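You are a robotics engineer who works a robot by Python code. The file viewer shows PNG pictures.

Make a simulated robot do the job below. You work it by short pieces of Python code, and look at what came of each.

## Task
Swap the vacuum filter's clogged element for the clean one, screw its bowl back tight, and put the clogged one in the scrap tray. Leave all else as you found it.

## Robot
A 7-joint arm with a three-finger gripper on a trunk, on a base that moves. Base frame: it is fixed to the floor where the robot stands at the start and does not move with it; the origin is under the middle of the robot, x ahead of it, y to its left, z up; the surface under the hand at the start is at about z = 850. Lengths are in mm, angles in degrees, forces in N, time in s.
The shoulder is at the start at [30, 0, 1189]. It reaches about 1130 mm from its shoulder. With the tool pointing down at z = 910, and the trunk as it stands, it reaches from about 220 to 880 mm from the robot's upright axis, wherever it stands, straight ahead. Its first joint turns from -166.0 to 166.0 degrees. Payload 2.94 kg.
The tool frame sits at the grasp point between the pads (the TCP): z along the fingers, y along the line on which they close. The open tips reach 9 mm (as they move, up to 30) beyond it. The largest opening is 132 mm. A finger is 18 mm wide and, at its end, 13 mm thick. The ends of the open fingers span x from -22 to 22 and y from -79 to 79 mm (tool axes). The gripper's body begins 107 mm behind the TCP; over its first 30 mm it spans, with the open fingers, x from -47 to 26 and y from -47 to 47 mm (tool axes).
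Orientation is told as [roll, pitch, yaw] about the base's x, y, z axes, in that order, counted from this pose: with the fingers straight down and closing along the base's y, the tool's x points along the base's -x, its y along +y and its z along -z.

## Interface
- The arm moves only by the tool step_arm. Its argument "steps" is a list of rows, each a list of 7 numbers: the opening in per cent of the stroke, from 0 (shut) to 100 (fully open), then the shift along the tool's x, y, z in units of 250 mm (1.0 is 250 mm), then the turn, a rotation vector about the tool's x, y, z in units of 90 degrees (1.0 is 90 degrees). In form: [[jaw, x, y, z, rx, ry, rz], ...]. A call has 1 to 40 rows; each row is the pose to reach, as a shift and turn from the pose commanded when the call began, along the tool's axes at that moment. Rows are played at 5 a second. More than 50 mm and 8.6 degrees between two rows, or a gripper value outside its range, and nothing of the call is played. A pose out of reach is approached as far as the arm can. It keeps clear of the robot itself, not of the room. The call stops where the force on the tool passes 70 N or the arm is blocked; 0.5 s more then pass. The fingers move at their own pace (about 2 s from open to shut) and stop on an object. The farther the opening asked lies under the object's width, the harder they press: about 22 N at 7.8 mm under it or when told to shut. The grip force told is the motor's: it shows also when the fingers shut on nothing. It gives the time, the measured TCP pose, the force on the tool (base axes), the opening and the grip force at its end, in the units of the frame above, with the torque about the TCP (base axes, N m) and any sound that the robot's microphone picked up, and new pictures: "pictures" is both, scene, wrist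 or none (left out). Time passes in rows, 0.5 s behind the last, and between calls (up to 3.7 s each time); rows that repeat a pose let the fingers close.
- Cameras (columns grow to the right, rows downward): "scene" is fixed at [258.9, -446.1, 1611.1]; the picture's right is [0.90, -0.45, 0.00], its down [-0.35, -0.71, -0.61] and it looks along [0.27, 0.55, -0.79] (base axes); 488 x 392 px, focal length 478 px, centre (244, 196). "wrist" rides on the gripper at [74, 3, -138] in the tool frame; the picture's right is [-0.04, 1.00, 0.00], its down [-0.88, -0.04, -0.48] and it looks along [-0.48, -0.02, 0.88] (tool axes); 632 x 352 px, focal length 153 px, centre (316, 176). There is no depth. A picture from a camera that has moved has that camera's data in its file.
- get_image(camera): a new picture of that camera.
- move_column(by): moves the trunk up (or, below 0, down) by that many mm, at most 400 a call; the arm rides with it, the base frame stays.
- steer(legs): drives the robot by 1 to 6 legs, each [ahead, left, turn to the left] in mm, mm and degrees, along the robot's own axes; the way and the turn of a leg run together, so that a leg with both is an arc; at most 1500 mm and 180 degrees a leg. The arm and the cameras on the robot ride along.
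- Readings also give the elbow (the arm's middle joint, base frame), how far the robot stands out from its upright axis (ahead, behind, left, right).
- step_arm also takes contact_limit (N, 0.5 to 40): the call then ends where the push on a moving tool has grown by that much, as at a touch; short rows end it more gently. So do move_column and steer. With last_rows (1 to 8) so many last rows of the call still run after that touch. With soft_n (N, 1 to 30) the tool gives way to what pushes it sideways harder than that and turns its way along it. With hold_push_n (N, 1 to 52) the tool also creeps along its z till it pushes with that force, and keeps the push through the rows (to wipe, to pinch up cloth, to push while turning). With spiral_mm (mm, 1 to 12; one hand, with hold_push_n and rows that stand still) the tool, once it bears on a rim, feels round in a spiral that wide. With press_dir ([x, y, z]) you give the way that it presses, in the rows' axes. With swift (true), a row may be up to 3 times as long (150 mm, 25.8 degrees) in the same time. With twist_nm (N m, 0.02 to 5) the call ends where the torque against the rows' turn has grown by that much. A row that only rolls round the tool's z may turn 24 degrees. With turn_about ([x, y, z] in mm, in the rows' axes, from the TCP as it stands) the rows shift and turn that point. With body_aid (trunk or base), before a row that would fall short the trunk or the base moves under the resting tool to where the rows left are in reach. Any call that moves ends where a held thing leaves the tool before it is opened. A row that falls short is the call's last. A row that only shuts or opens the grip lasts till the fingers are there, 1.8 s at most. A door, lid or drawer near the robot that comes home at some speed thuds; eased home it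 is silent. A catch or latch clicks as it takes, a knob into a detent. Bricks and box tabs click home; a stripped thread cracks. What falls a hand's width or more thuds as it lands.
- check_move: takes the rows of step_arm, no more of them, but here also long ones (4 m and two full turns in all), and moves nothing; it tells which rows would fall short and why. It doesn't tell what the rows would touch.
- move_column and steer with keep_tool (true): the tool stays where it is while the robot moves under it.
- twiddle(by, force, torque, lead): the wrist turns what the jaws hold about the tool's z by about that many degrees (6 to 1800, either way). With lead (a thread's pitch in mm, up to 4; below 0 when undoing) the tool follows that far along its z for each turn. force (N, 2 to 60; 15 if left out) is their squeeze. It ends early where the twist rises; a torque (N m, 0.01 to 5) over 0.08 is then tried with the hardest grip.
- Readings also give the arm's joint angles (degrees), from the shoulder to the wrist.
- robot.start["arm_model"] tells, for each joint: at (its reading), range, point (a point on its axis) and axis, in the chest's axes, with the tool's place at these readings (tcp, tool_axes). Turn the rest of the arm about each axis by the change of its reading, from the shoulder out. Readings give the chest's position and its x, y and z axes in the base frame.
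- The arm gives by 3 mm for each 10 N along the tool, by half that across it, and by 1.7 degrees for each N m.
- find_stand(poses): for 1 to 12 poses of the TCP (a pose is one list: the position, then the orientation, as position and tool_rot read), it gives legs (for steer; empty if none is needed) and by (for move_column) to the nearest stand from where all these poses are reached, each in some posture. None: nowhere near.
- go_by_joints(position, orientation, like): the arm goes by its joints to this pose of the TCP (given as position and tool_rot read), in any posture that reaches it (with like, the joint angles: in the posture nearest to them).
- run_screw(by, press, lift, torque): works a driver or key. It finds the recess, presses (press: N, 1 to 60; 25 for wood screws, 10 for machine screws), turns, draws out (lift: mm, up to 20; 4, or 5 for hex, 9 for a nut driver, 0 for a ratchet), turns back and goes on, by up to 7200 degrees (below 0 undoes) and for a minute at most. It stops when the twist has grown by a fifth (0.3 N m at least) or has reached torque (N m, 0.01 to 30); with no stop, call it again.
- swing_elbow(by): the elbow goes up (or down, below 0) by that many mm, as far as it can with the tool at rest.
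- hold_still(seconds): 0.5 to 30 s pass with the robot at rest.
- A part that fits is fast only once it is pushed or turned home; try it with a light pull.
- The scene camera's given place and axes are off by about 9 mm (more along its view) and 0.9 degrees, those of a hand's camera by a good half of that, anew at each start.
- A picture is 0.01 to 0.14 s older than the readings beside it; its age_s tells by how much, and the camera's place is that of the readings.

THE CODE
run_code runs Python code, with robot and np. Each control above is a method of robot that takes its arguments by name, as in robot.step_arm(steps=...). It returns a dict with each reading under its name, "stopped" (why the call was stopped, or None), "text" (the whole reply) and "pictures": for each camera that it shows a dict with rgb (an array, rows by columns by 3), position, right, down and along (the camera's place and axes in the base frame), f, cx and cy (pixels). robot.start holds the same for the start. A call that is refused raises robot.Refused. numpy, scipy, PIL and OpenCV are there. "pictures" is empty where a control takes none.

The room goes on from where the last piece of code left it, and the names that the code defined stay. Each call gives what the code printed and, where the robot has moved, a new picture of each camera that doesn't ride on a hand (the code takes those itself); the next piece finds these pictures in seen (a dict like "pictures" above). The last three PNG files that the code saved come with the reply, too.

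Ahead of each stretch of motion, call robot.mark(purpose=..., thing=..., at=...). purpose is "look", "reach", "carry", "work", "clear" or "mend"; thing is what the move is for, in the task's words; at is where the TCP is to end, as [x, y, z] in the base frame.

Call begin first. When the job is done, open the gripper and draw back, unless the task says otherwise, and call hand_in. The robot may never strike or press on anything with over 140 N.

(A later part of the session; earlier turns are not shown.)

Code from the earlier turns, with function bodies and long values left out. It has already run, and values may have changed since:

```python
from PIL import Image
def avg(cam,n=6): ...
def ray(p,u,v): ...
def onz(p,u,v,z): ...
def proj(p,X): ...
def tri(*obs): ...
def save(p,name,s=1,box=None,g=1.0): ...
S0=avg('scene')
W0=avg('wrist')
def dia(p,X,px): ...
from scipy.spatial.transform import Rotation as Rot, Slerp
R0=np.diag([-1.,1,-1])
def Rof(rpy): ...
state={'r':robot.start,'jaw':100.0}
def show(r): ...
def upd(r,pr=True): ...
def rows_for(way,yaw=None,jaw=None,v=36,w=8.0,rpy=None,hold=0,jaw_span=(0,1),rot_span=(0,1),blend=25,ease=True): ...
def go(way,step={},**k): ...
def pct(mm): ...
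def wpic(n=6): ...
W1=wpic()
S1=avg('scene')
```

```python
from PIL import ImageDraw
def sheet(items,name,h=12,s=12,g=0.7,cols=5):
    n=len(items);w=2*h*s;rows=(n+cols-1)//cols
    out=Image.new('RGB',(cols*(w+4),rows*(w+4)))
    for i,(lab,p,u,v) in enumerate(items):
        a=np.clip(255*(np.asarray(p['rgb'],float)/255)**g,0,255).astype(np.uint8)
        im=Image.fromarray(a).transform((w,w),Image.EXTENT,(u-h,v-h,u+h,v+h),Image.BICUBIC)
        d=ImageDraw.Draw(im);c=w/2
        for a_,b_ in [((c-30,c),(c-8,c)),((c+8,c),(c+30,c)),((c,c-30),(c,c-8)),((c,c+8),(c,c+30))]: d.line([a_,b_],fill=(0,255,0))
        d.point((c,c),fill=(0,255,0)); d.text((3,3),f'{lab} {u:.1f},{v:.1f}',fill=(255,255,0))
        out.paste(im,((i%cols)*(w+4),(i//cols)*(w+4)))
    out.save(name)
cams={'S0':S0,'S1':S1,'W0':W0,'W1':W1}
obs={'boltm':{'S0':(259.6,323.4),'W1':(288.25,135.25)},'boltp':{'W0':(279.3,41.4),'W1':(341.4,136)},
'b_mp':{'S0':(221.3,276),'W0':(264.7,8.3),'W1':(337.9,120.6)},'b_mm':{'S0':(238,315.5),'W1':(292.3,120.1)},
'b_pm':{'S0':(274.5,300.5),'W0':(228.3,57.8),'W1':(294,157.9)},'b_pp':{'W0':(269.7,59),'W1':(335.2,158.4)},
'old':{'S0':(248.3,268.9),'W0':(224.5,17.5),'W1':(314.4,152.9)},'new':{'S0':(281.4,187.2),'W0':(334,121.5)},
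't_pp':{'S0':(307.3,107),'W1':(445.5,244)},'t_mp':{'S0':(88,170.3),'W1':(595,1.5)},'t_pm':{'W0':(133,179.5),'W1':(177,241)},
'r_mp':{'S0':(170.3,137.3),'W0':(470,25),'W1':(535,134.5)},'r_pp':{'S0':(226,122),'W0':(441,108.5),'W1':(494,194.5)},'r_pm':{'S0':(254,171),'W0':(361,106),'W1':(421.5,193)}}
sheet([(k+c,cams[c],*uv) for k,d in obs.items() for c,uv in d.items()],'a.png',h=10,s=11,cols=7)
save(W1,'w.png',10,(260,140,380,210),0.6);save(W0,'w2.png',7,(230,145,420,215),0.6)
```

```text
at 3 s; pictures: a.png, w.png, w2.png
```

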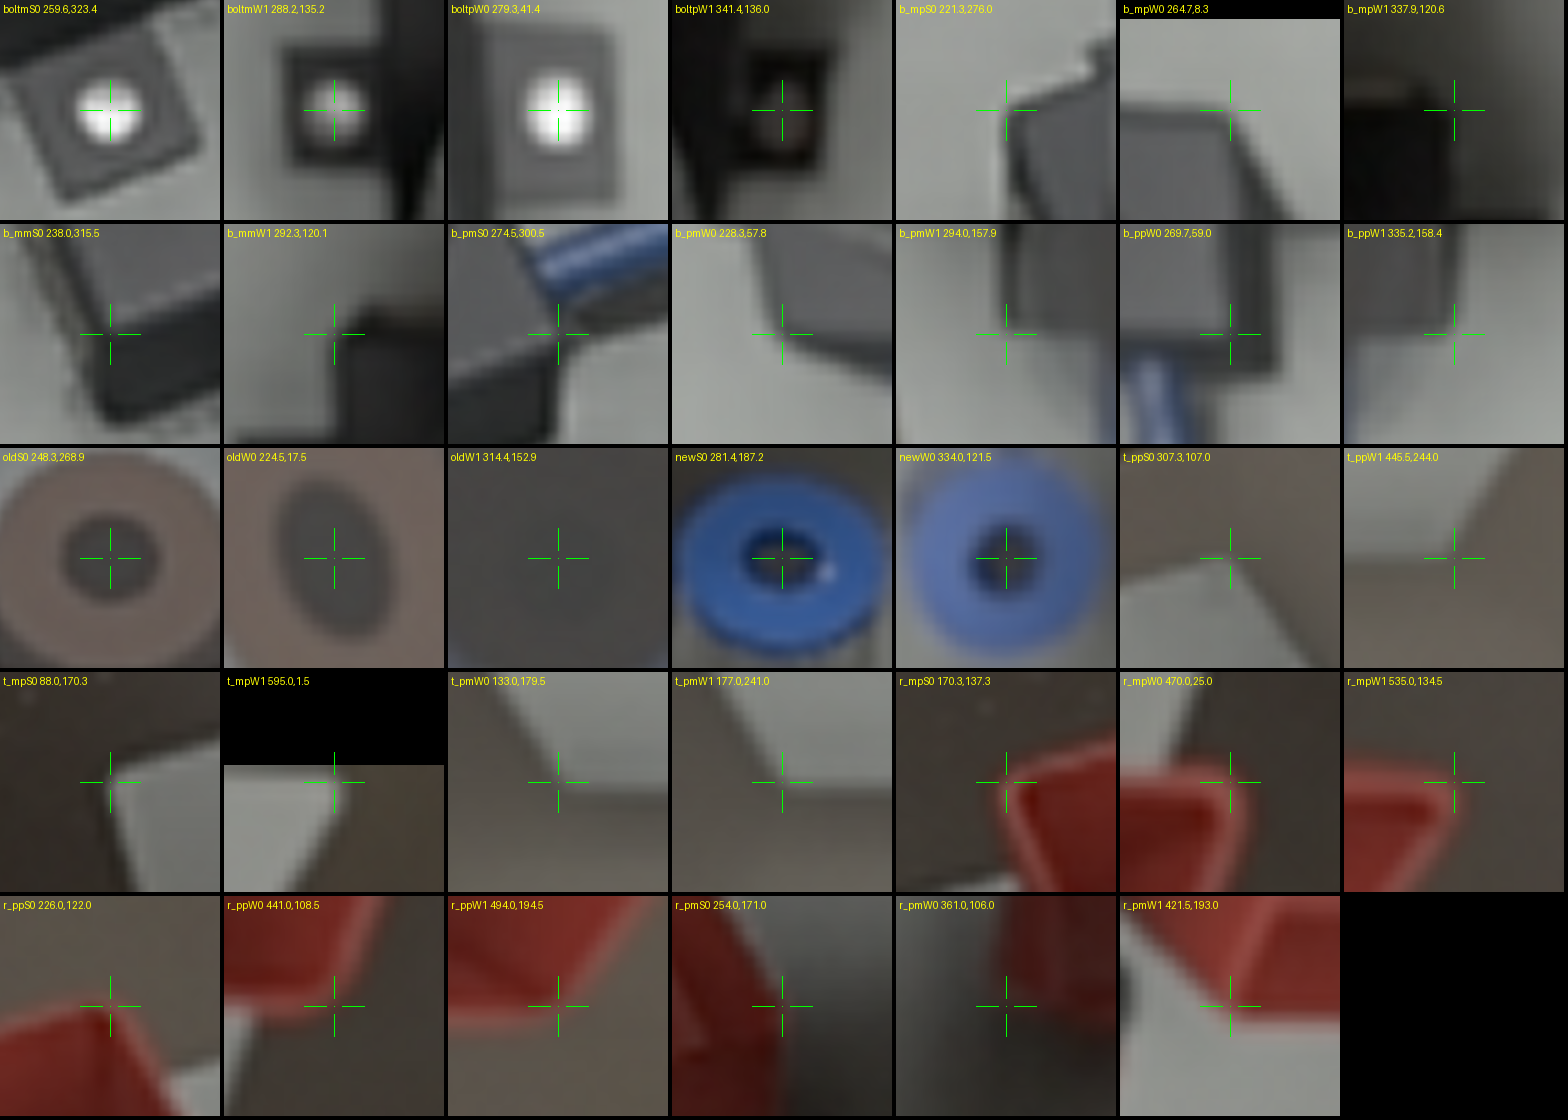

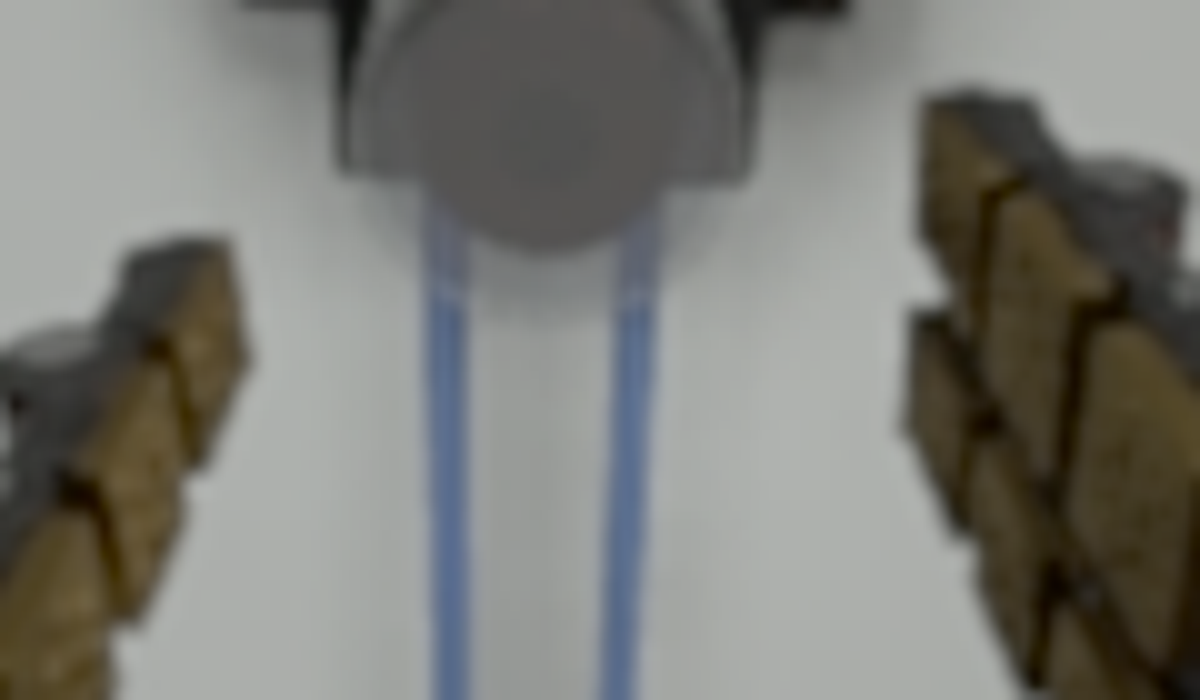

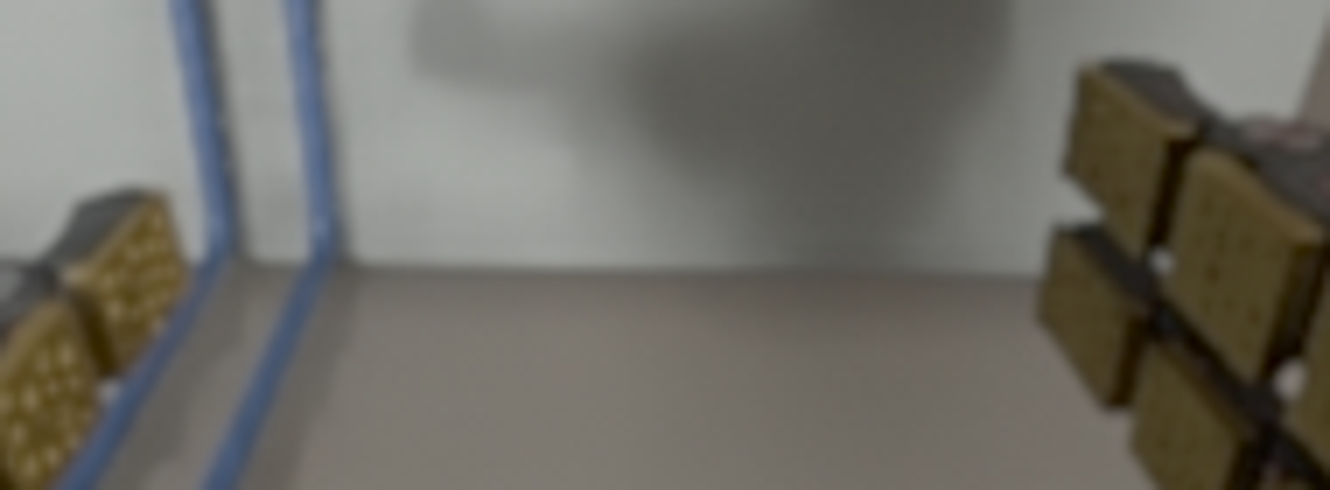

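```python
from scipy.optimize import least_squares
obs.pop('r_pm',None)
obs['t_mp']['W1']=(596,1.2); obs['new']['W0']=(334,121.6)
fing={'W1':{'A':(352.2,149.8),'B':(351.9,164),'C':(350.9,171.3),'D':(350.3,183.5),'E':(283,163.7),'F':(285.4,176.5)},
'W0':{'A':(384,154.4),'B':(381.7,169.6),'C':(380.4,177.6),'D':(378,190.4),'E':(253.6,172.6),'F':(257.9,185.7)},
'S0':{'A':(282.25,102.5),'B':(290.9,100),'C':(295.9,97.75),'D':(304.75,95.1)},
'S1':{'A':(226.6,238.2),'B':(235.6,234.8),'C':(241.6,232.2)}}
W0['grip']=131.9
def corr(p,c):
    q=dict(p)
    if p['f']>300: dp=c[0:3];dR=Rot.from_rotvec(c[3:6],degrees=True).as_matrix()
    else: dp=p['R']@c[6:9];dR=Rot.from_rotvec(p['R']@c[9:12],degrees=True).as_matrix()
    q['position']=p['position']+dp
    for k in('right','down','along'): q[k]=dR@p[k]
    return q
def bundle(dist=False):
    names=list(obs)
    X0=np.array([tri(*[(cams[c],*uv) for c,uv in obs[k].items()])[0] for k in names])
    def pj(q,X,x):
        uv=proj(q,X);c0=np.array([q['cx'],q['cy']]);n=(uv-c0)/q['f'];k=x[17] if q['f']>300 else x[18]
        return c0+q['f']*n*(1+k*(n@n))
    def f(x,pr=False):
        c=x[:12];xo,xi,xs,z0,z1=x[12:17];X=x[19:].reshape(-1,3);res=[]
        C={k:corr(v,c) for k,v in cams.items()}
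        for k,P in zip(names,X):
            for cn,uv in obs[k].items():
                e=pj(C[cn],P,x)-uv; res+=list(e/(0.3 if k[:3] in('bol','old','new') else 0.7))
                if pr: print(k,cn,e.round(1),end='; ')
        for cn,d in fing.items():
            w=cams['W'+cn[1]];g=w['grip']/2;z=z0 if cn[1]=='0' else z1
            T={'A':(xo,g,z),'B':(xi,g,z),'C':(-xi,g,z),'D':(-xo,g,z),'E':(xs,-g,z),'F':(-xs,-g,z)}
            for k,uv in d.items():
                e=pj(C[cn],w['tcp']+w['R']@np.array(T[k]),x)-uv;res+=list(e/0.6)
                if pr: print(k,cn,e.round(1),end='; ')
        res+=list(c/np.array([6,6,6,.6,.6,.6,3,3,3,.35,.35,.35]))
        res+=[(xo-22)/1,(xi-4)/1,(xs-9)/1,(z0-9)/1.5,x[17]/(0.1 if dist else 1e-5),x[18]/(0.1 if dist else 1e-5)]
        D=dict(zip(names,X))
        for grp in(['t_pp','t_mp','t_pm'],['b_mp','b_mm','b_pm','b_pp'],['boltm','boltp'],['r_mp','r_pp']):
            z=np.array([D[k][2] for k in grp]);res+=list((z-z.mean())/0.5)
        return np.array(res)
    s=least_squares(f,np.r_[np.zeros(12),22,4,9,9,24,0,0,X0.ravel()])
    f(s.x,True);print('\ncost',2*s.cost,len(s.fun)-len(s.x),s.x[:19].round(3))
    sd=np.sqrt(np.diag(np.linalg.inv(s.jac.T@s.jac)))
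    for k,P,e in zip(names,s.x[19:].reshape(-1,3),sd[19:].reshape(-1,3)): print(k,P.round(1),e.round(1))
    return s.x
x=bundle(); x2=bundle(True)
```

```text
boltm S0 [0.1 0. ]; boltm W1 [ 0.1 -0.1]; boltp W0 [ 0.  -0.1]; boltp W1 [-0.   0.1]; b_mp S0 [-0.2  0.1]; b_mp W0 [-0.1  0. ]; b_mp W1 [0.2 0.2]; b_mm S0 [ 0.1 -0.2]; b_mm W1 [-0.1 -0.1]; b_pm S0 [ 0.4 -0.1]; b_pm W0 [-0.4  0.1]; b_pm W1 [ 0.5 -0.6]; b_pp W0 [0.1 0.2]; b_pp W1 [-0.1 -0.2]; old S0 [-0.1  0.2]; old W0 [-0.1 -0. ]; old W1 [0.2 0.2]; new S0 [-0.1  0. ]; new W0 [-0.   0.1]; t_pp S0 [-0.2 -0.3]; t_pp W1 [-0.4 -0.1]; t_mp S0 [ 0.4 -0.1]; t_mp W1 [ 0.  -0.2]; t_pm W0 [0.2 0.1]; t_pm W1 [-0.2 -0.2]; r_mp S0 [-0.3  0.9]; r_mp W0 [0.  0.7]; r_mp W1 [ 0.4 -0.2]; r_pp S0 [-0.1 -0.3]; r_pp W0 [-0.5 -0.3]; r_pp W1 [0.3 0.4]; A W1 [ 0.4 -0.3]; B W1 [-0.3 -0.4]; C W1 [ 0.2 -0.2]; D W1 [-0.1 -0.2]; E W1 [0.3 0. ]; F W1 [-0.1  0.2]; A W0 [-0.   0.3]; B W0 [-0.3  0. ]; C W0 [-0.4  0. ]; D W0 [-0.2  0.1]; E W0 [ 0.4 -0.3]; F W0 [-0.3  0.1]; A S0 [0.2 0.1]; B S0 [ 0.3 -0.3]; C S0 [0.3 0.2]; D S0 [ 0.1 -0.1]; A S1 [-0.5 -0. ]; B S1 [ 0.2 -0.6]; C S1 [-0.3 -0.3]; 
cost 27.195481868234793 71 [-4.122 -4.698  4.777 -0.569  0.153  0.159  1.352 -1.702  4.272 -0.323
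  0.27   0.151 21.078  4.717  8.235  8.238 22.971  0.    -0.   ]
boltm [ 418.2 -182.   854.9] [0.8 0.6 1.9]
boltp [424.8 -78.8 854.8] [0.8 0.7 1.8]
b_mp [391.  -90.4 888.2] [0.8 0.8 1.9]
b_mm [ 386.1 -166.3  888.2] [0.9 0.9 1.9]
b_pm [ 451.7 -169.8  888.2] [0.9 0.9 1.8]
b_pp [457.  -94.4 888.2] [1.  1.  1.9]
old [ 421.5 -130.9  954.7] [0.5 0.4 1.6]
new [568.2  21.2 906.3] [0.9 0.9 2.2]
t_pp [766.6 246.2 847.1] [3.3 3.7 3.2]
t_mp [251.3 280.1 847. ] [1.7 4.1 3.2]
t_pm [ 709.4 -548.7  847.1] [3.1 5.4 3.2]
r_mp [428.2 248.1 892.4] [1.1 2.1 2.5]
r_pp [554.3 241.4 892.2] [1.5 2.1 2.5]
boltm S0 [ 0.1 -0. ]; boltm W1 [ 0.1 -0.1]; boltp W0 [-0. -0.]; boltp W1 [0.  0.1]; b_mp S0 [-0.2  0.2]; b_mp W0 [-0.2  0.1]; b_mp W1 [0.3 0.1]; b_mm S0 [ 0.1 -0.2]; b_mm W1 [-0.2 -0.2]; b_pm S0 [ 0.4 -0.1]; b_pm W0 [-0.4  0.1]; b_pm W1 [ 0.5 -0.6]; b_pp W0 [0.  0.1]; b_pp W1 [-0.  -0.2]; old S0 [-0.2  0.2]; old W0 [-0.1  0. ]; old W1 [0.2 0.1]; new S0 [ 0.1 -0. ]; new W0 [ 0.  -0.1]; t_pp S0 [-0.3 -0.2]; t_pp W1 [-0.4  0.2]; t_mp S0 [ 0.1 -0.2]; t_mp W1 [-0.1 -0.2]; t_pm W0 [ 0.3 -0. ]; t_pm W1 [-0.3 -0. ]; r_mp S0 [-0.4  0.9]; r_mp W0 [0.1 0.6]; r_mp W1 [ 0.3 -0. ]; r_pp S0 [-0.  -0.3]; r_pp W0 [-0.4 -0.4]; r_pp W1 [0.2 0.5]; A W1 [ 0.4 -0.3]; B W1 [-0.3 -0.4]; C W1 [ 0.2 -0.2]; D W1 [-0.  -0.1]; E W1 [0.2 0. ]; F W1 [-0.1  0.2]; A W0 [-0.   0.3]; B W0 [-0.3  0.1]; C W0 [-0.4  0.1]; D W0 [-0.2  0.1]; E W0 [ 0.3 -0.3]; F W0 [-0.3  0.1]; A S0 [0.1 0.2]; B S0 [ 0.3 -0.3]; C S0 [0.3 0.2]; D S0 [ 0. -0.]; A S1 [-0.5  0.1]; B S1 [ 0.1 -0.5]; C S1 [-0.3 -0.2]; 
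cost 24.854498083958934 71 [-3.6640e+00 -4.7840e+00  4.1240e+00 -5.1900e-01  1.7400e-01  1.6100e-01
  1.5470e+00 -1.2750e+00  4.4570e+00 -1.9600e-01  1.6900e-01  1.9900e-01
  2.1071e+01  4.7160e+00  8.2410e+00  8.1500e+00  2.2802e+01 -1.2000e-02
 -4.0000e-03]
boltm [ 418.1 -182.2  855.8] [0.8 0.6 2. ]
boltp [424.8 -79.1 855.7] [0.8 0.7 1.9]
b_mp [390.8 -90.7 889.3] [0.8 0.8 2. ]
b_mm [ 386.1 -166.4  889.2] [0.9 0.9 2. ]
b_pm [ 451.5 -169.9  889.3] [0.9 0.9 2. ]
b_pp [457.  -94.7 889.3] [1. 1. 2.]
old [ 421.2 -131.   955.8] [0.5 0.4 1.7]
new [568.1  20.9 907.1] [0.9 0.9 2.3]
t_pp [763.2 242.1 851.8] [4.3 4.8 4.5]
t_mp [250.6 277.1 851.8] [1.9 5.1 4.5]
t_pm [ 707.3 -547.4  851.8] [3.4 5.5 4.5]
r_mp [427.9 247.7 893.7] [1.2 2.1 2.7]
r_pp [554.1 240.6 893.5] [1.5 2.2 2.7]
at 3 s; pictures: none, as the robot has not moved
```

```python
cal=(x[:12]+x2[:12])/2
def C(p): return corr(p,cal)
def overlay(p,circs,name,box,s=10,g=0.7):
    q=C(p)
    a=np.clip(255*(np.asarray(p['rgb'],float)/255)**g,0,255).astype(np.uint8)
    im=Image.fromarray(a).crop(box);im=im.resize((im.width*s,im.height*s),Image.BICUBIC);d=ImageDraw.Draw(im)
    cols=[(0,255,0),(255,255,0),(0,255,255),(255,0,255),(255,128,0)]
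    for i,(cx,cy,z,r) in enumerate(circs):
        t=np.linspace(0,2*np.pi,48,endpoint=False)
        uv=(proj(q,np.c_[cx+r*np.cos(t),cy+r*np.sin(t),z+0*t])-box[:2])*s
        for u,v in uv: d.ellipse([u-1,v-1,u+1,v+1],fill=cols[i%5])
    im.save(name)
AX=np.array([421.4,-130.7])
cs=[(*AX,963,26.5),(*AX,955,18),(*AX,893,26.5)]
overlay(S0,cs,'s.png',(210,240,290,330));overlay(W1,cs,'w.png',(275,105,355,185));overlay(W0,cs,'w2.png',(190,0,300,75))
```

```text
at 3 s; pictures: s.png, w.png, w2.png
```

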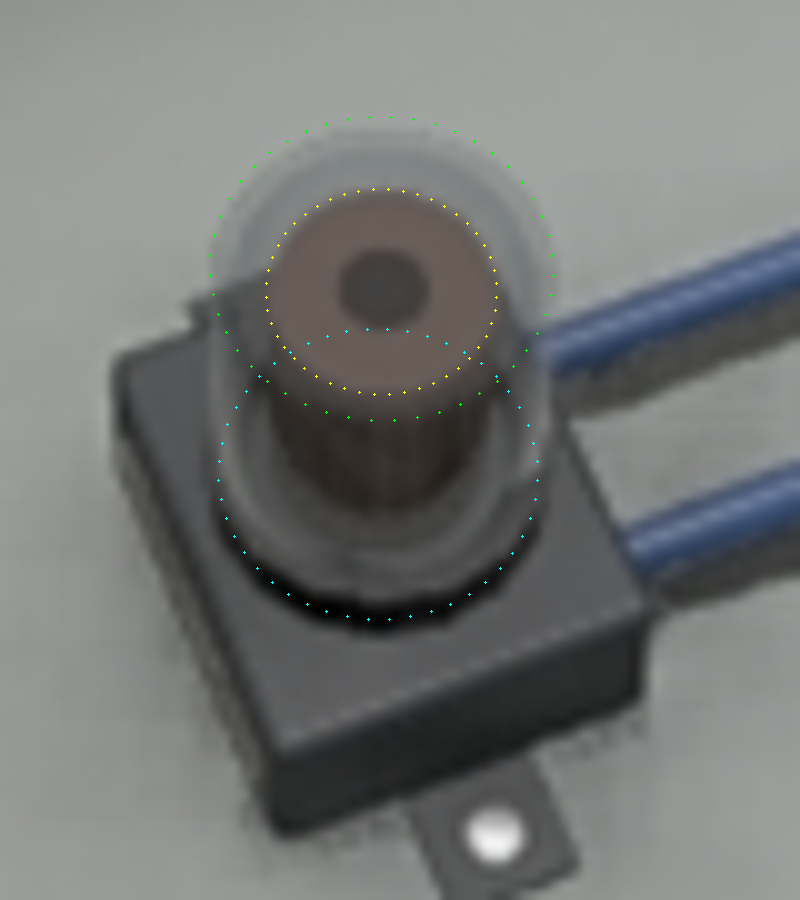

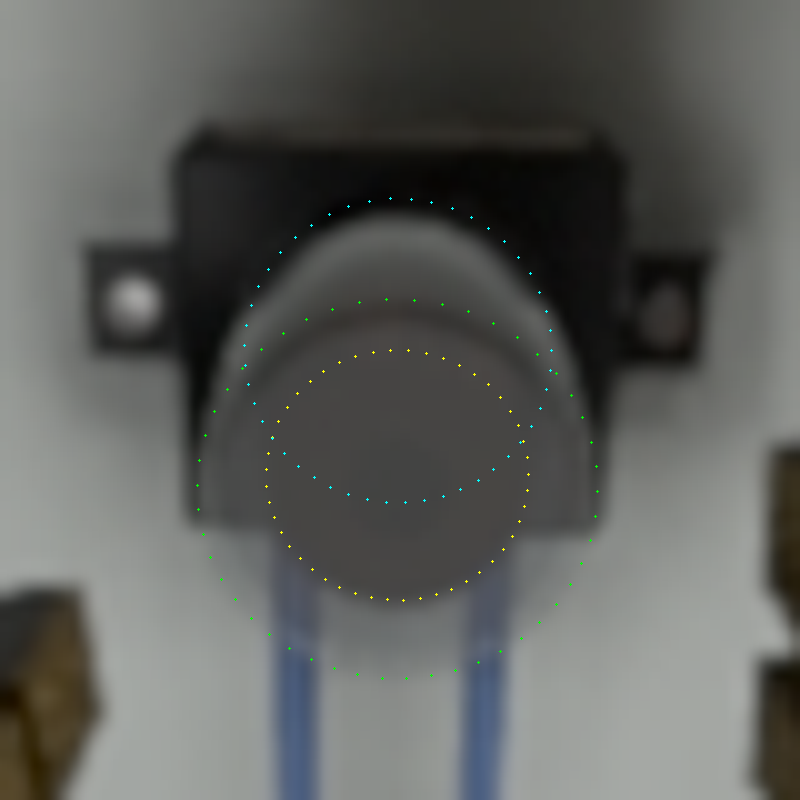

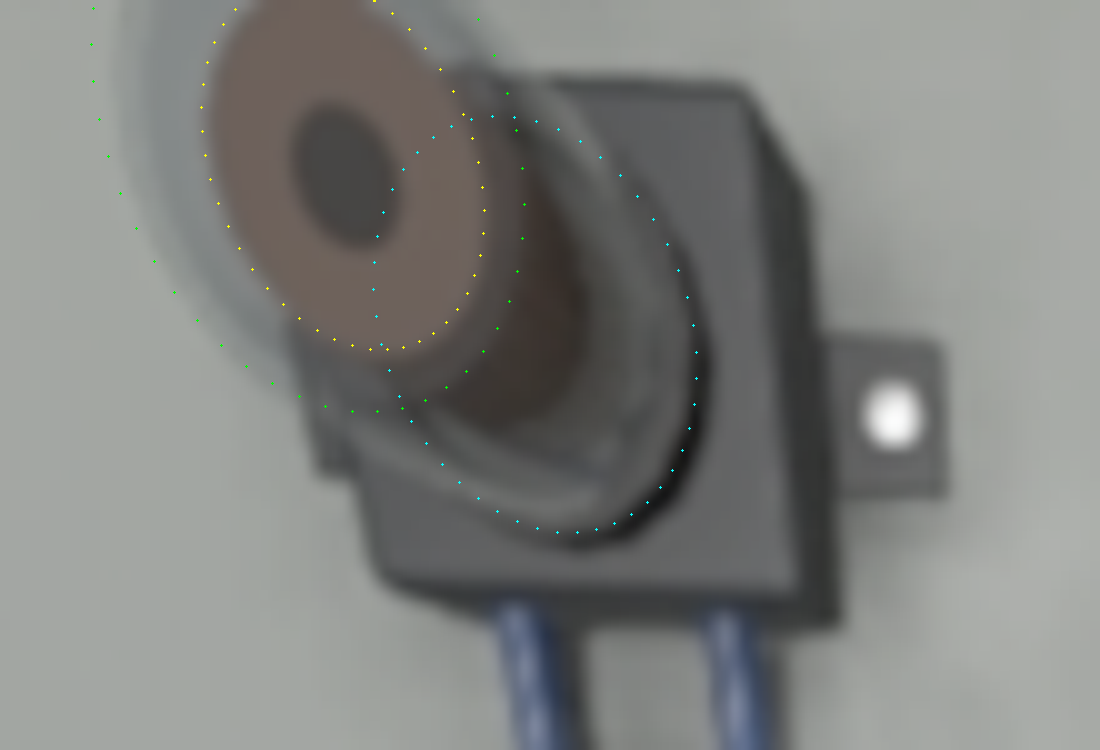

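```python
robot.mark(purpose='reach',thing='filter bowl',at=[421.4,-130.7,942])
rows=rows_for([[*AX,995],[*AX,942]],yaw=0,v=24)
rows+=[[0.0]+rows[-1][1:]]*2
r=upd(robot.step_arm(steps=rows)); state['jaw']=0.0
W2=wpic();save(W2,'w.png',5,(230,110,410,290),0.7)
```

```text
{'stopped': None, 'time_s': 6.0, 'position': [419.4, -130.9, 943.2], 'tool_rot': [0.3, 0.2, 0.1], 'wrist_force': [-1.8, 2.4, 0.6], 'moment': [0.02, -0.03, 0.01], 'grip_width': 54.4, 'gripper_force': 22.0, 'joint angles': [19.0, 8.0, 27.5, 119.1, 0.6, 25.6, -19.7]}
  > mean force: [-1.18, 2.59, 0.96]
  > joints allow a turn about the tool's z of: [190.0, -150.0]
at 6 s; pictures: scene, w.png
```

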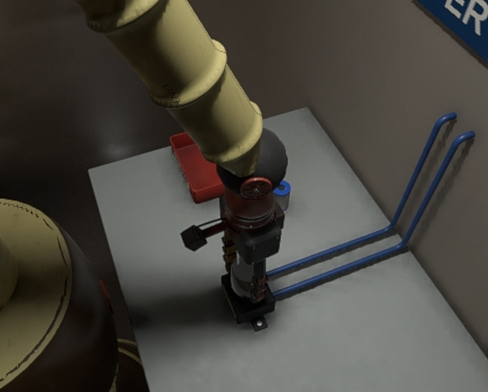

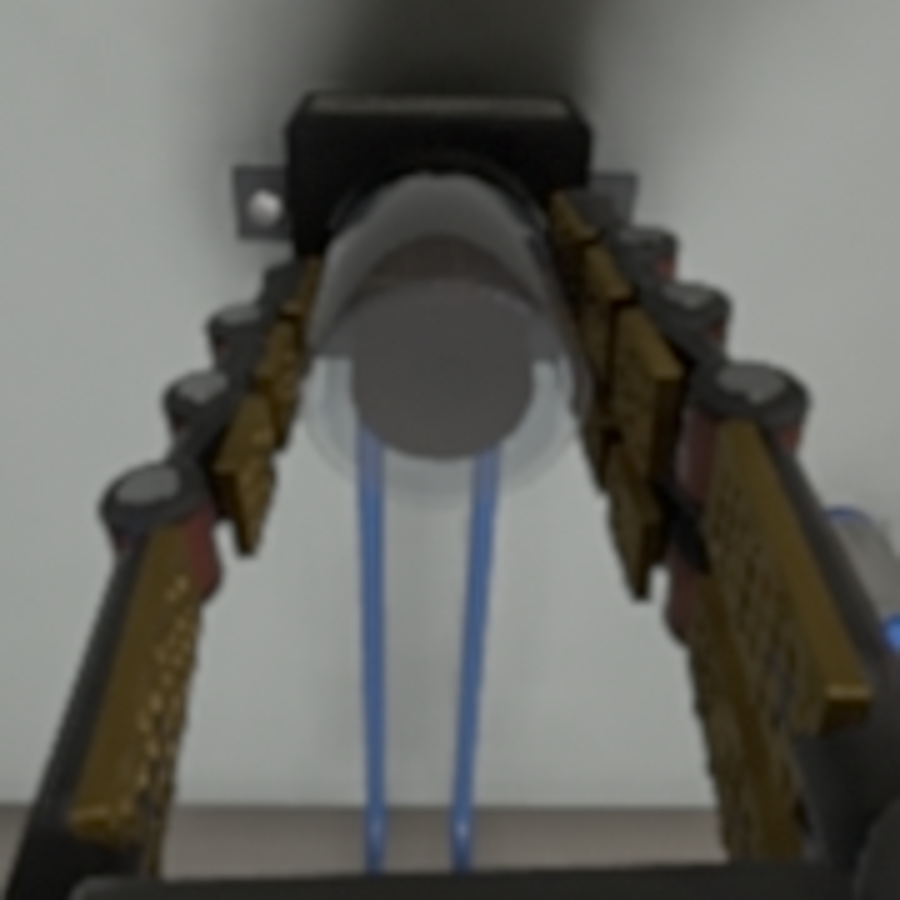

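```python
print(state['r']['text'])
cs=[(*AX,961,26.5),(*AX,955,18),(*AX,897,26.5)]
overlay(W2,cs,'w.png',(270,120,370,220))
print(onz(C(W2),230+264/5,110+207/5,855.3))
```

```text
time_s: 6.0
position: [419.4, -130.9, 943.2]
tool_rot: [0.3, 0.2, 0.1]
wrist_force: [-1.8, 2.4, 0.6]
mean force: [-1.18, 2.59, 0.96]
moment: [0.02, -0.03, 0.01]
grip_width: 54.4
gripper_force: 22.0
joint angles: [19.0, 8.0, 27.5, 119.1, 0.6, 25.6, -19.7]
elbow: [212.9, -63.8, 1569.4]
joints allow a turn about the tool's z of: [190.0, -150.0]
trunk travel left (down, up): [-253.0, 287.0]
robot x, y, heading: [0.2, -2.4, 0.1]
stands out: [483.0, 270.0, 273.0, 270.0]
chest position: [2.7, -0.1, 1188.5]
chest axes: [[1.0, 0.0, -0.0032], [0.0, 1.0, -0.0004], [0.0032, 0.0004, 1.0]]
[ 417.15111979 -182.55427639  855.3       ]
at 6 s; pictures: w.png
```

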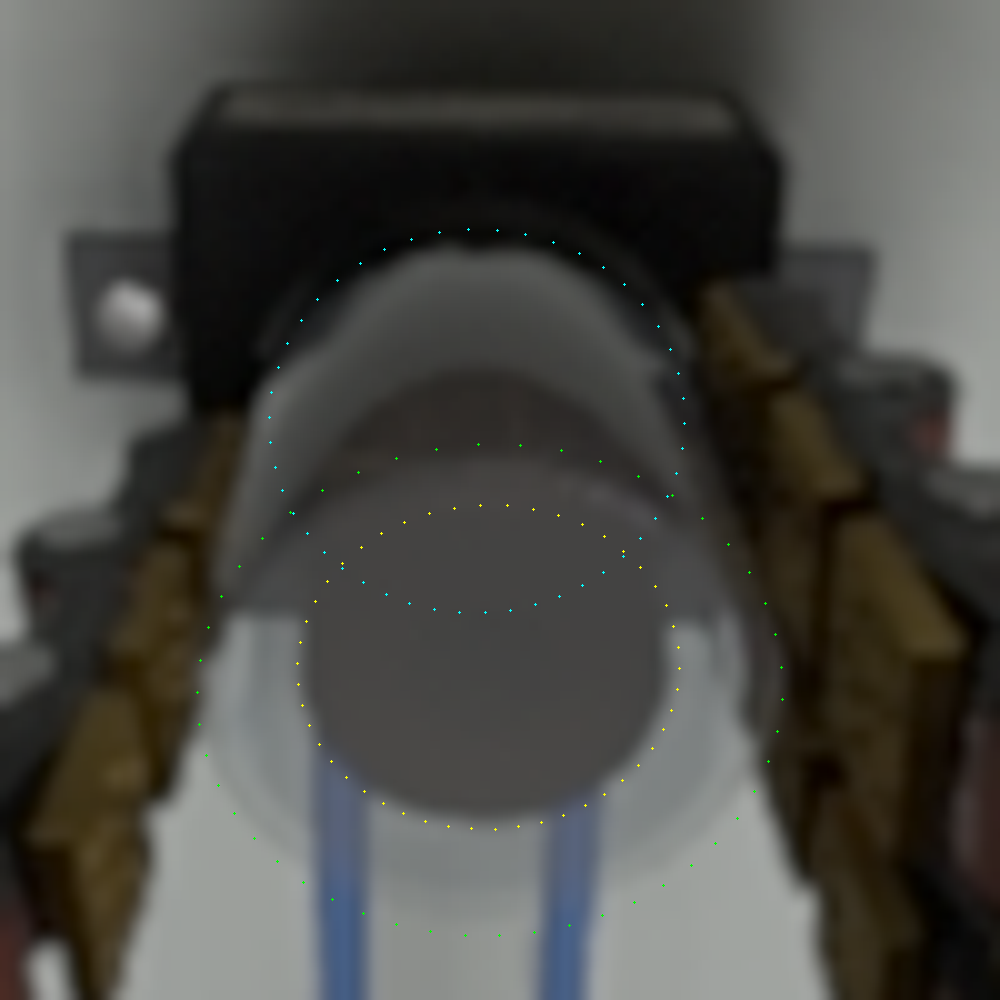

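```python
robot.mark(purpose='work',thing='filter bowl',at=[420,-131,948])
r=upd(robot.twiddle(by=-1080,force=22,torque=1.5,lead=-2.5))
W3=wpic();save(W3,'w.png',5,(230,110,410,290),0.7)
```

```text
{'stopped': None, 'time_s': 54.0, 'position': [421.7, -131.0, 950.6], 'tool_rot': [-0.1, 0.4, 0.5], 'wrist_force': [0.0, 0.7, 0.1], 'moment': [0.0, -0.03, 0.01], 'grip_width': 68.3, 'gripper_force': 0.0, 'joint angles': [18.6, 1.6, 36.1, 113.6, -0.4, 28.8, -18.8]}
  > mean force: [-0.18, -0.45, -2.6]
  > fingers rolled: -1080.0
  > strokes: 8
at 54 s; pictures: scene, w.png
```

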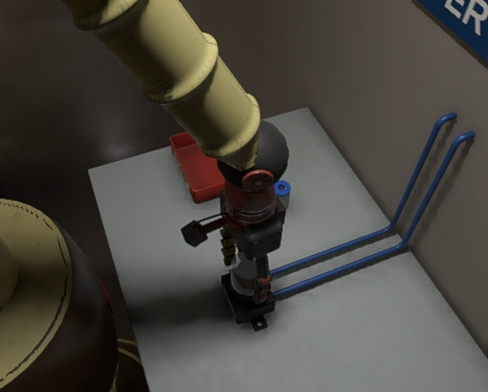

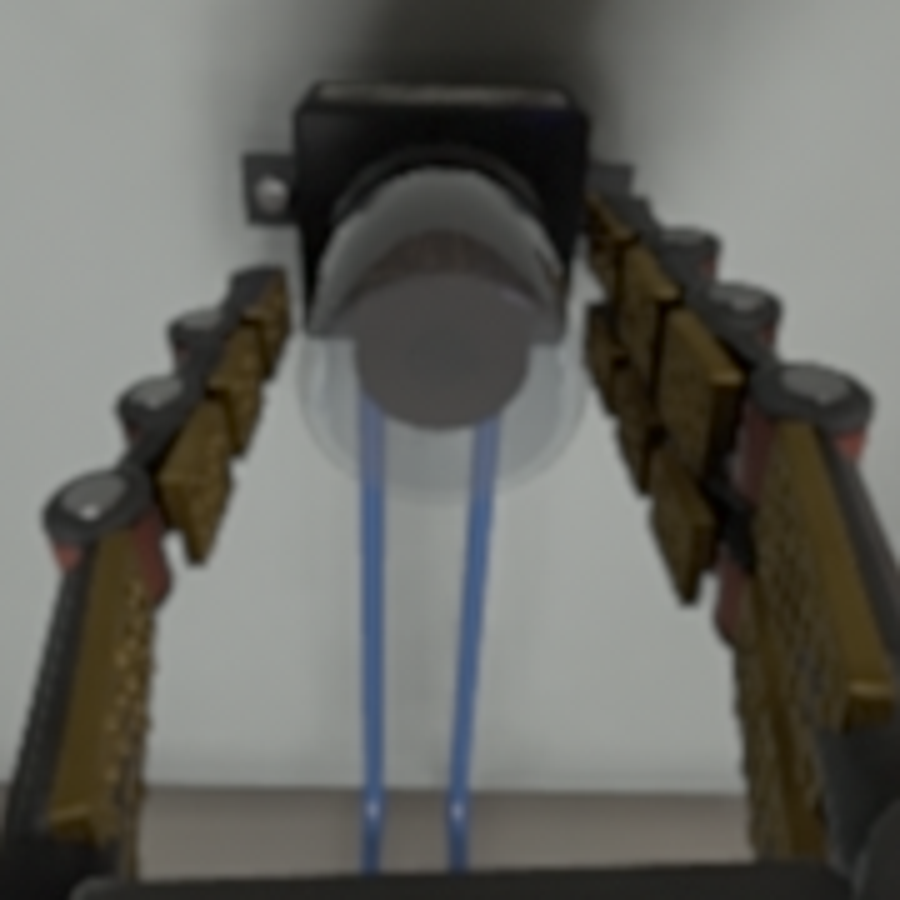

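```python
print(state['r']['text'])
S3=avg('scene')
cs=[(*AX,968,26.5),(*AX,954,17.8),(*AX,904,26.5)]
overlay(W3,cs,'w.png',(270,120,370,220));overlay(S3,cs,'s.png',(210,235,290,330),g=0.55)
```

```text
time_s: 54.0
position: [421.7, -131.0, 950.6]
tool_rot: [-0.1, 0.4, 0.5]
wrist_force: [0.0, 0.7, 0.1]
mean force: [-0.18, -0.45, -2.6]
moment: [0.0, -0.03, 0.01]
grip_width: 68.3
gripper_force: 0.0
joint angles: [18.6, 1.6, 36.1, 113.6, -0.4, 28.8, -18.8]
elbow: [199.3, -57.3, 1564.3]
trunk travel left (down, up): [-253.0, 287.0]
robot x, y, heading: [0.2, -2.4, 0.1]
stands out: [485.0, 270.0, 273.0, 270.0]
chest position: [2.9, -0.7, 1188.5]
chest axes: [[1.0, 0.0001, -0.0033], [-0.0001, 1.0, 0.0001], [0.0033, -0.0001, 1.0]]
fingers rolled: -1080.0
strokes: 8
at 54 s; pictures: w.png, s.png
```

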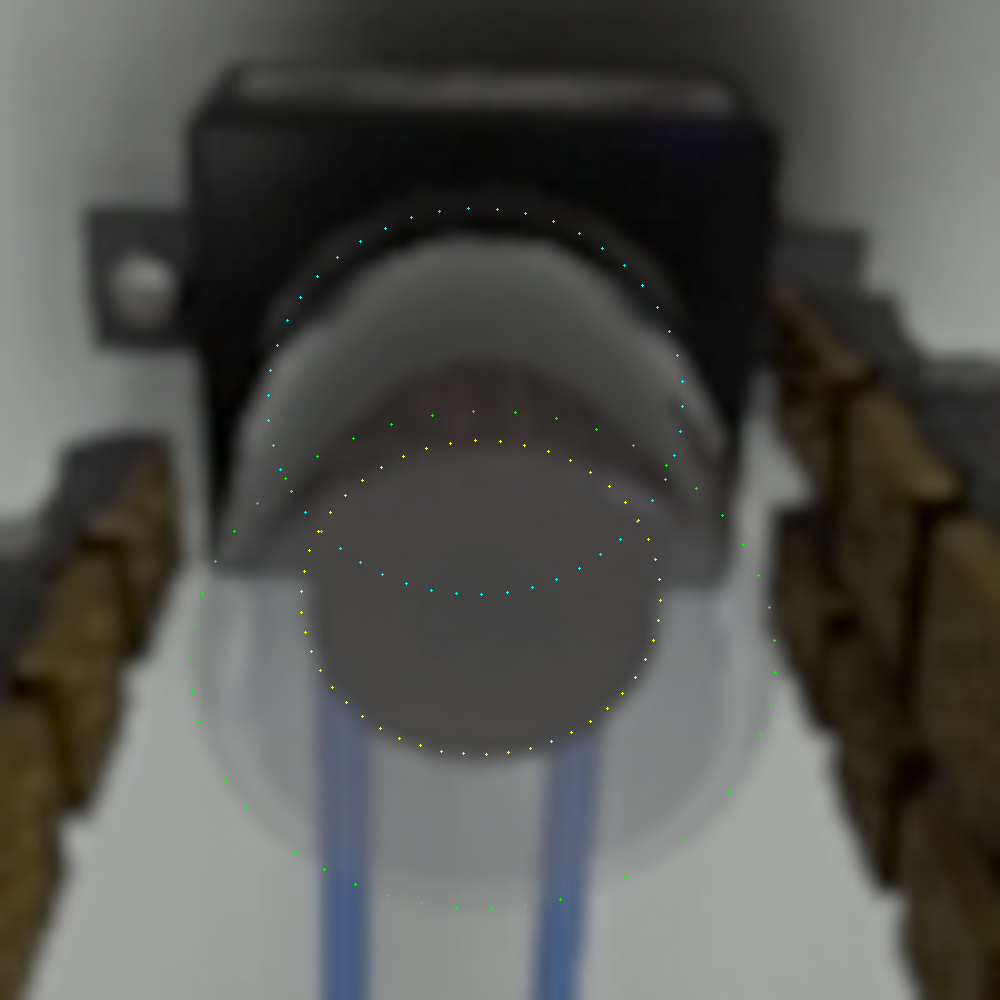

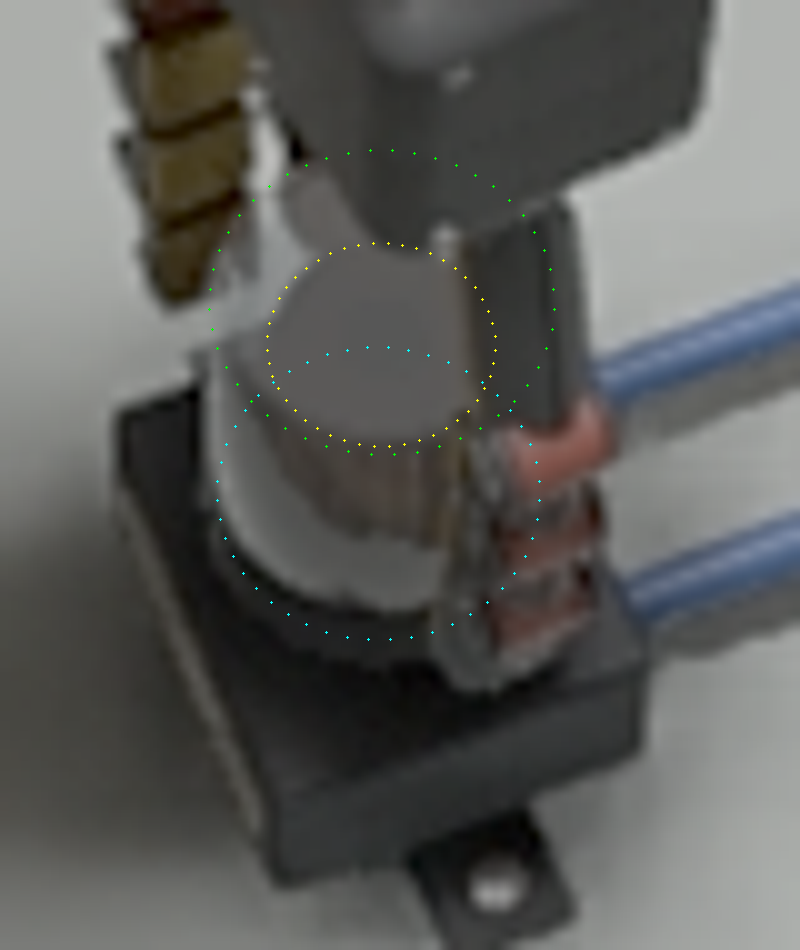

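```python
robot.mark(purpose='work',thing='filter bowl',at=[421,-131,954])
r=upd(robot.twiddle(by=-540,force=15,torque=1.0,lead=-3))
W4=wpic();S4=avg('scene');save(W4,'w.png',5,(230,110,410,290),0.7);save(S4,'s.png',8,(200,220,300,335),0.55)
```

```text
{'stopped': 'it has come off its thread and is still held', 'time_s': 60.7, 'position': [421.0, -132.5, 957.1], 'tool_rot': [0.2, 0.0, 130.5], 'wrist_force': [-0.2, 0.2, -0.3], 'moment': [0.0, 0.03, 0.02], 'grip_width': 54.2, 'gripper_force': 21.0, 'joint angles': [18.6, 1.2, 35.6, 113.8, -0.4, 29.5, -148.7]}
  > fingers rolled: -130.0
  > strokes: 2
  > stopped: it has come off its thread and is still held
at 61 s; pictures: scene, w.png, s.png
```

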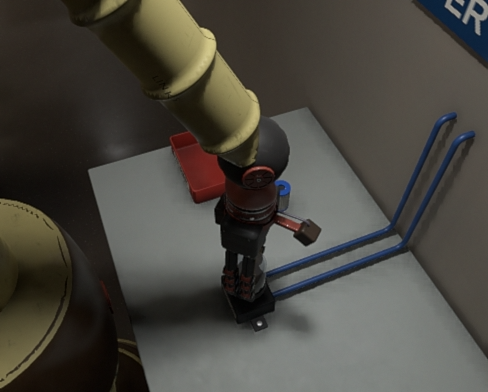

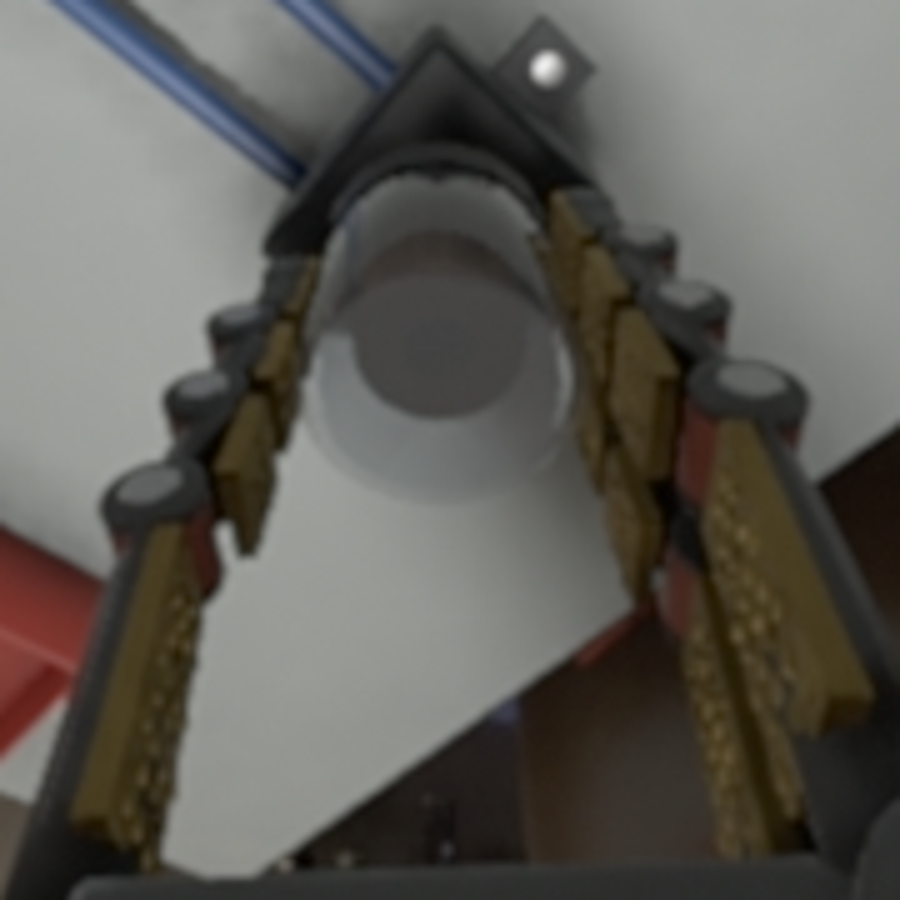

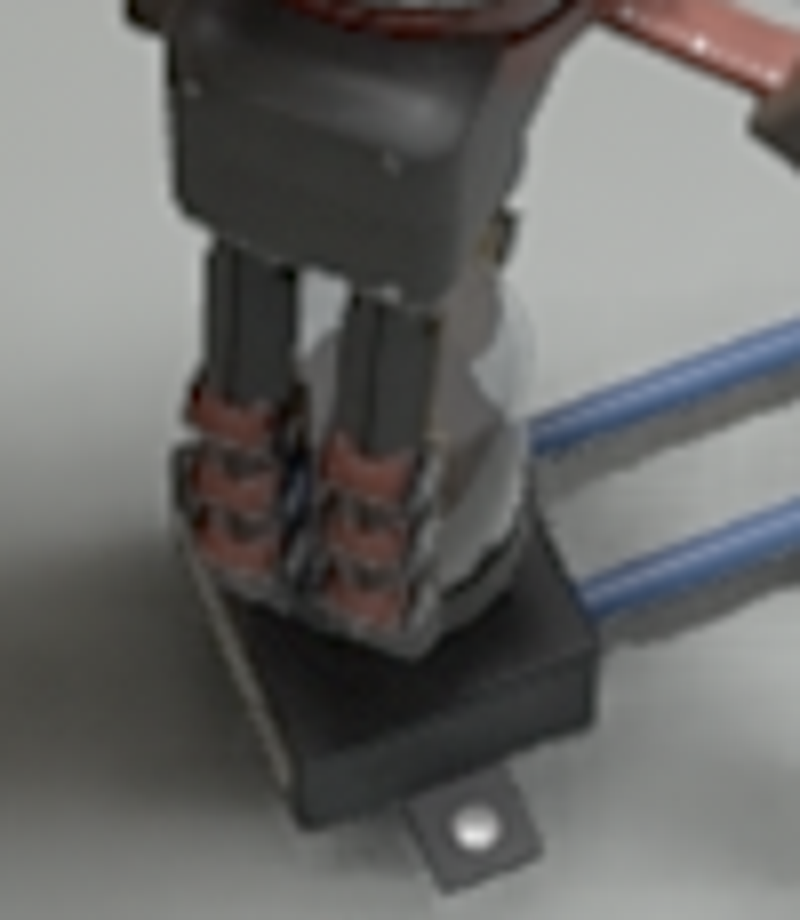

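```python
state['jaw']=0.0
BOWL=np.array([425.,-260])
robot.mark(purpose='carry',thing='filter bowl',at=[425,-260,898])
rows=rows_for([[421,-131.5,1050],[*BOWL,1030],[*BOWL,920]],yaw=65,v=26,rot_span=(0.15,0.95),blend=26)
print(len(rows),robot.check_move(steps=rows)['text'])
r=upd(robot.step_arm(steps=rows))
W5=wpic();S5=avg('scene');save(W5,'w.png',2,None,0.7);save(S5,'s.png',7,(200,230,340,392),0.6)
```

```text
16 every row is in reach
{'stopped': None, 'time_s': 64.4, 'position': [426.0, -259.1, 919.6], 'tool_rot': [0.2, -0.2, 65.2], 'wrist_force': [-0.6, -0.1, -0.3], 'moment': [0.01, 0.01, -0.01], 'grip_width': 54.2, 'gripper_force': 21.6, 'joint angles': [33.4, 11.0, 35.7, 104.3, 0.5, 29.1, -99.0]}
  > joints allow a turn about the tool's z of: [270.0, -70.0]
at 64 s; pictures: scene, w.png, s.png
```

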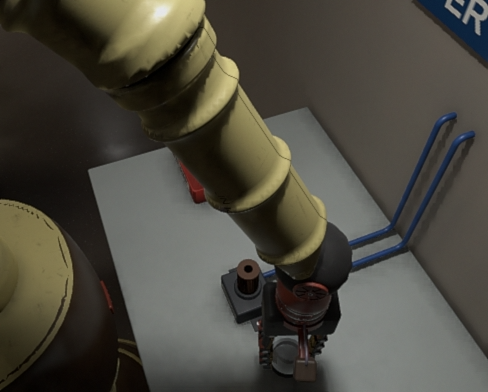

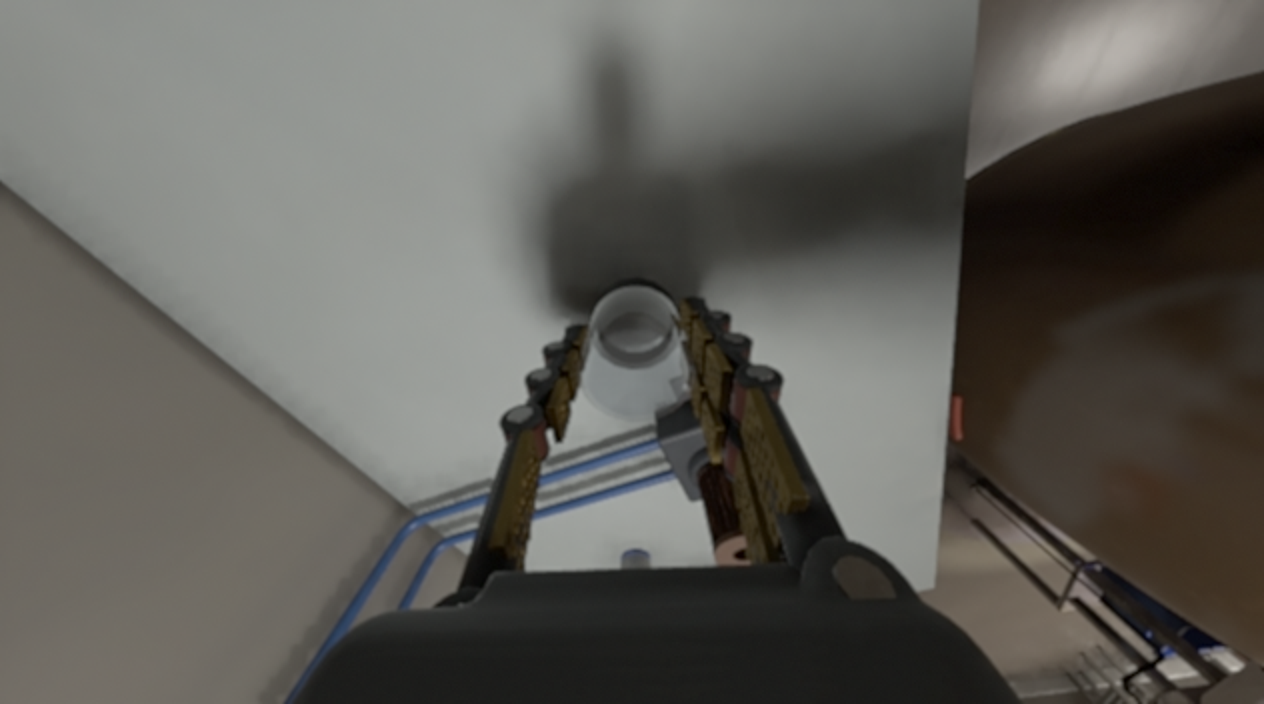

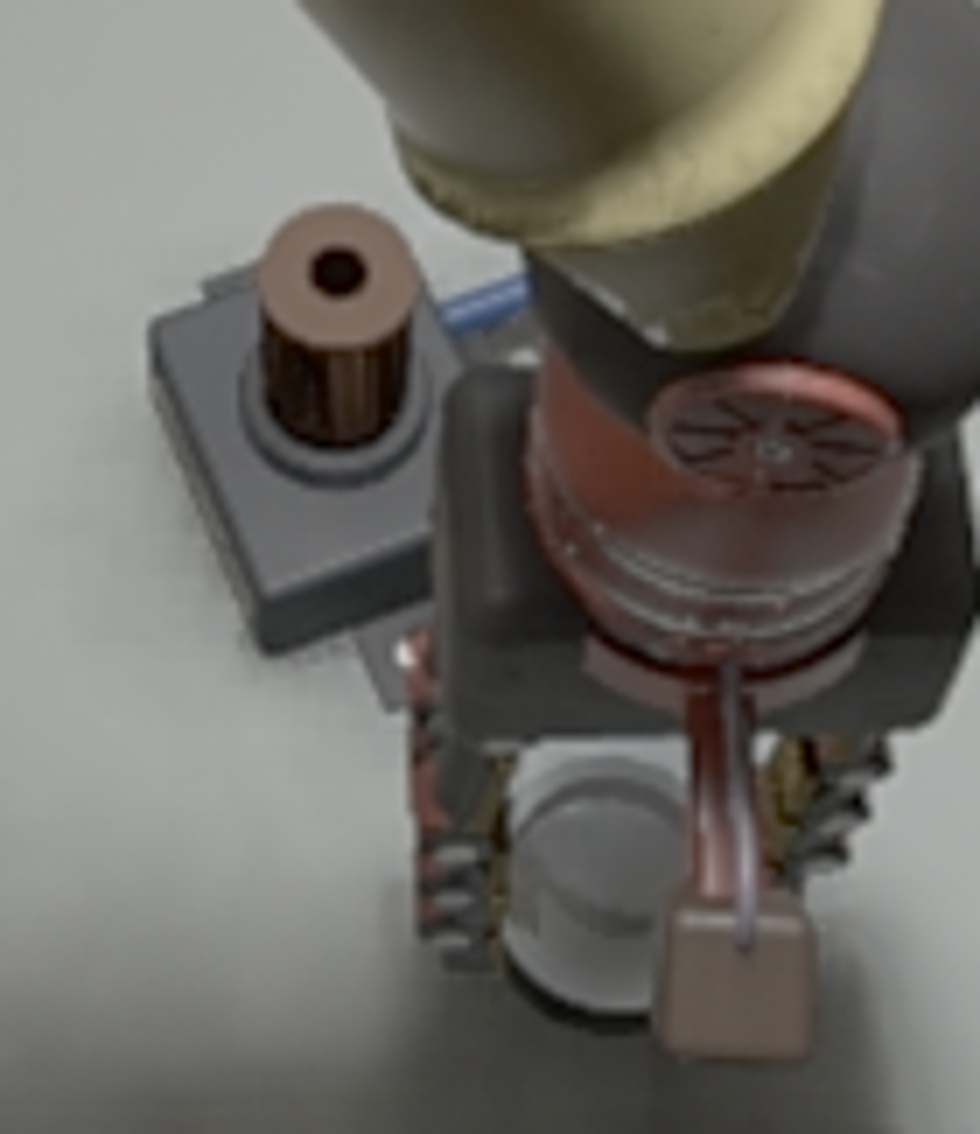

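```python
p=state['r']['position']
r=go([[p[0],p[1],892]],yaw=65,v=3,ease=False,step=dict(contact_limit=2.5))
W6=wpic()
```

```text
{'stopped': "stopped in row 8: the force on the tool changed by as much as was asked; the commanded pose now lies on the row's line, as far along as the tool got", 'time_s': 66.4, 'position': [425.4, -259.1, 903.3], 'tool_rot': [-0.2, 0.3, 65.2], 'wrist_force': [-0.6, -0.3, -0.2], 'moment': [0.04, 0.02, -0.03], 'grip_width': 54.2, 'gripper_force': 21.7, 'joint angles': [33.3, 12.2, 36.8, 104.0, -0.4, 26.6, -98.2]}
  > joints allow a turn about the tool's z of: [270.0, -70.0]
  > stopped in row 8: the force on the tool changed by as much as was asked; the commanded pose now lies on the row's line, as far along as the tool got
at 66 s; pictures: scene
```

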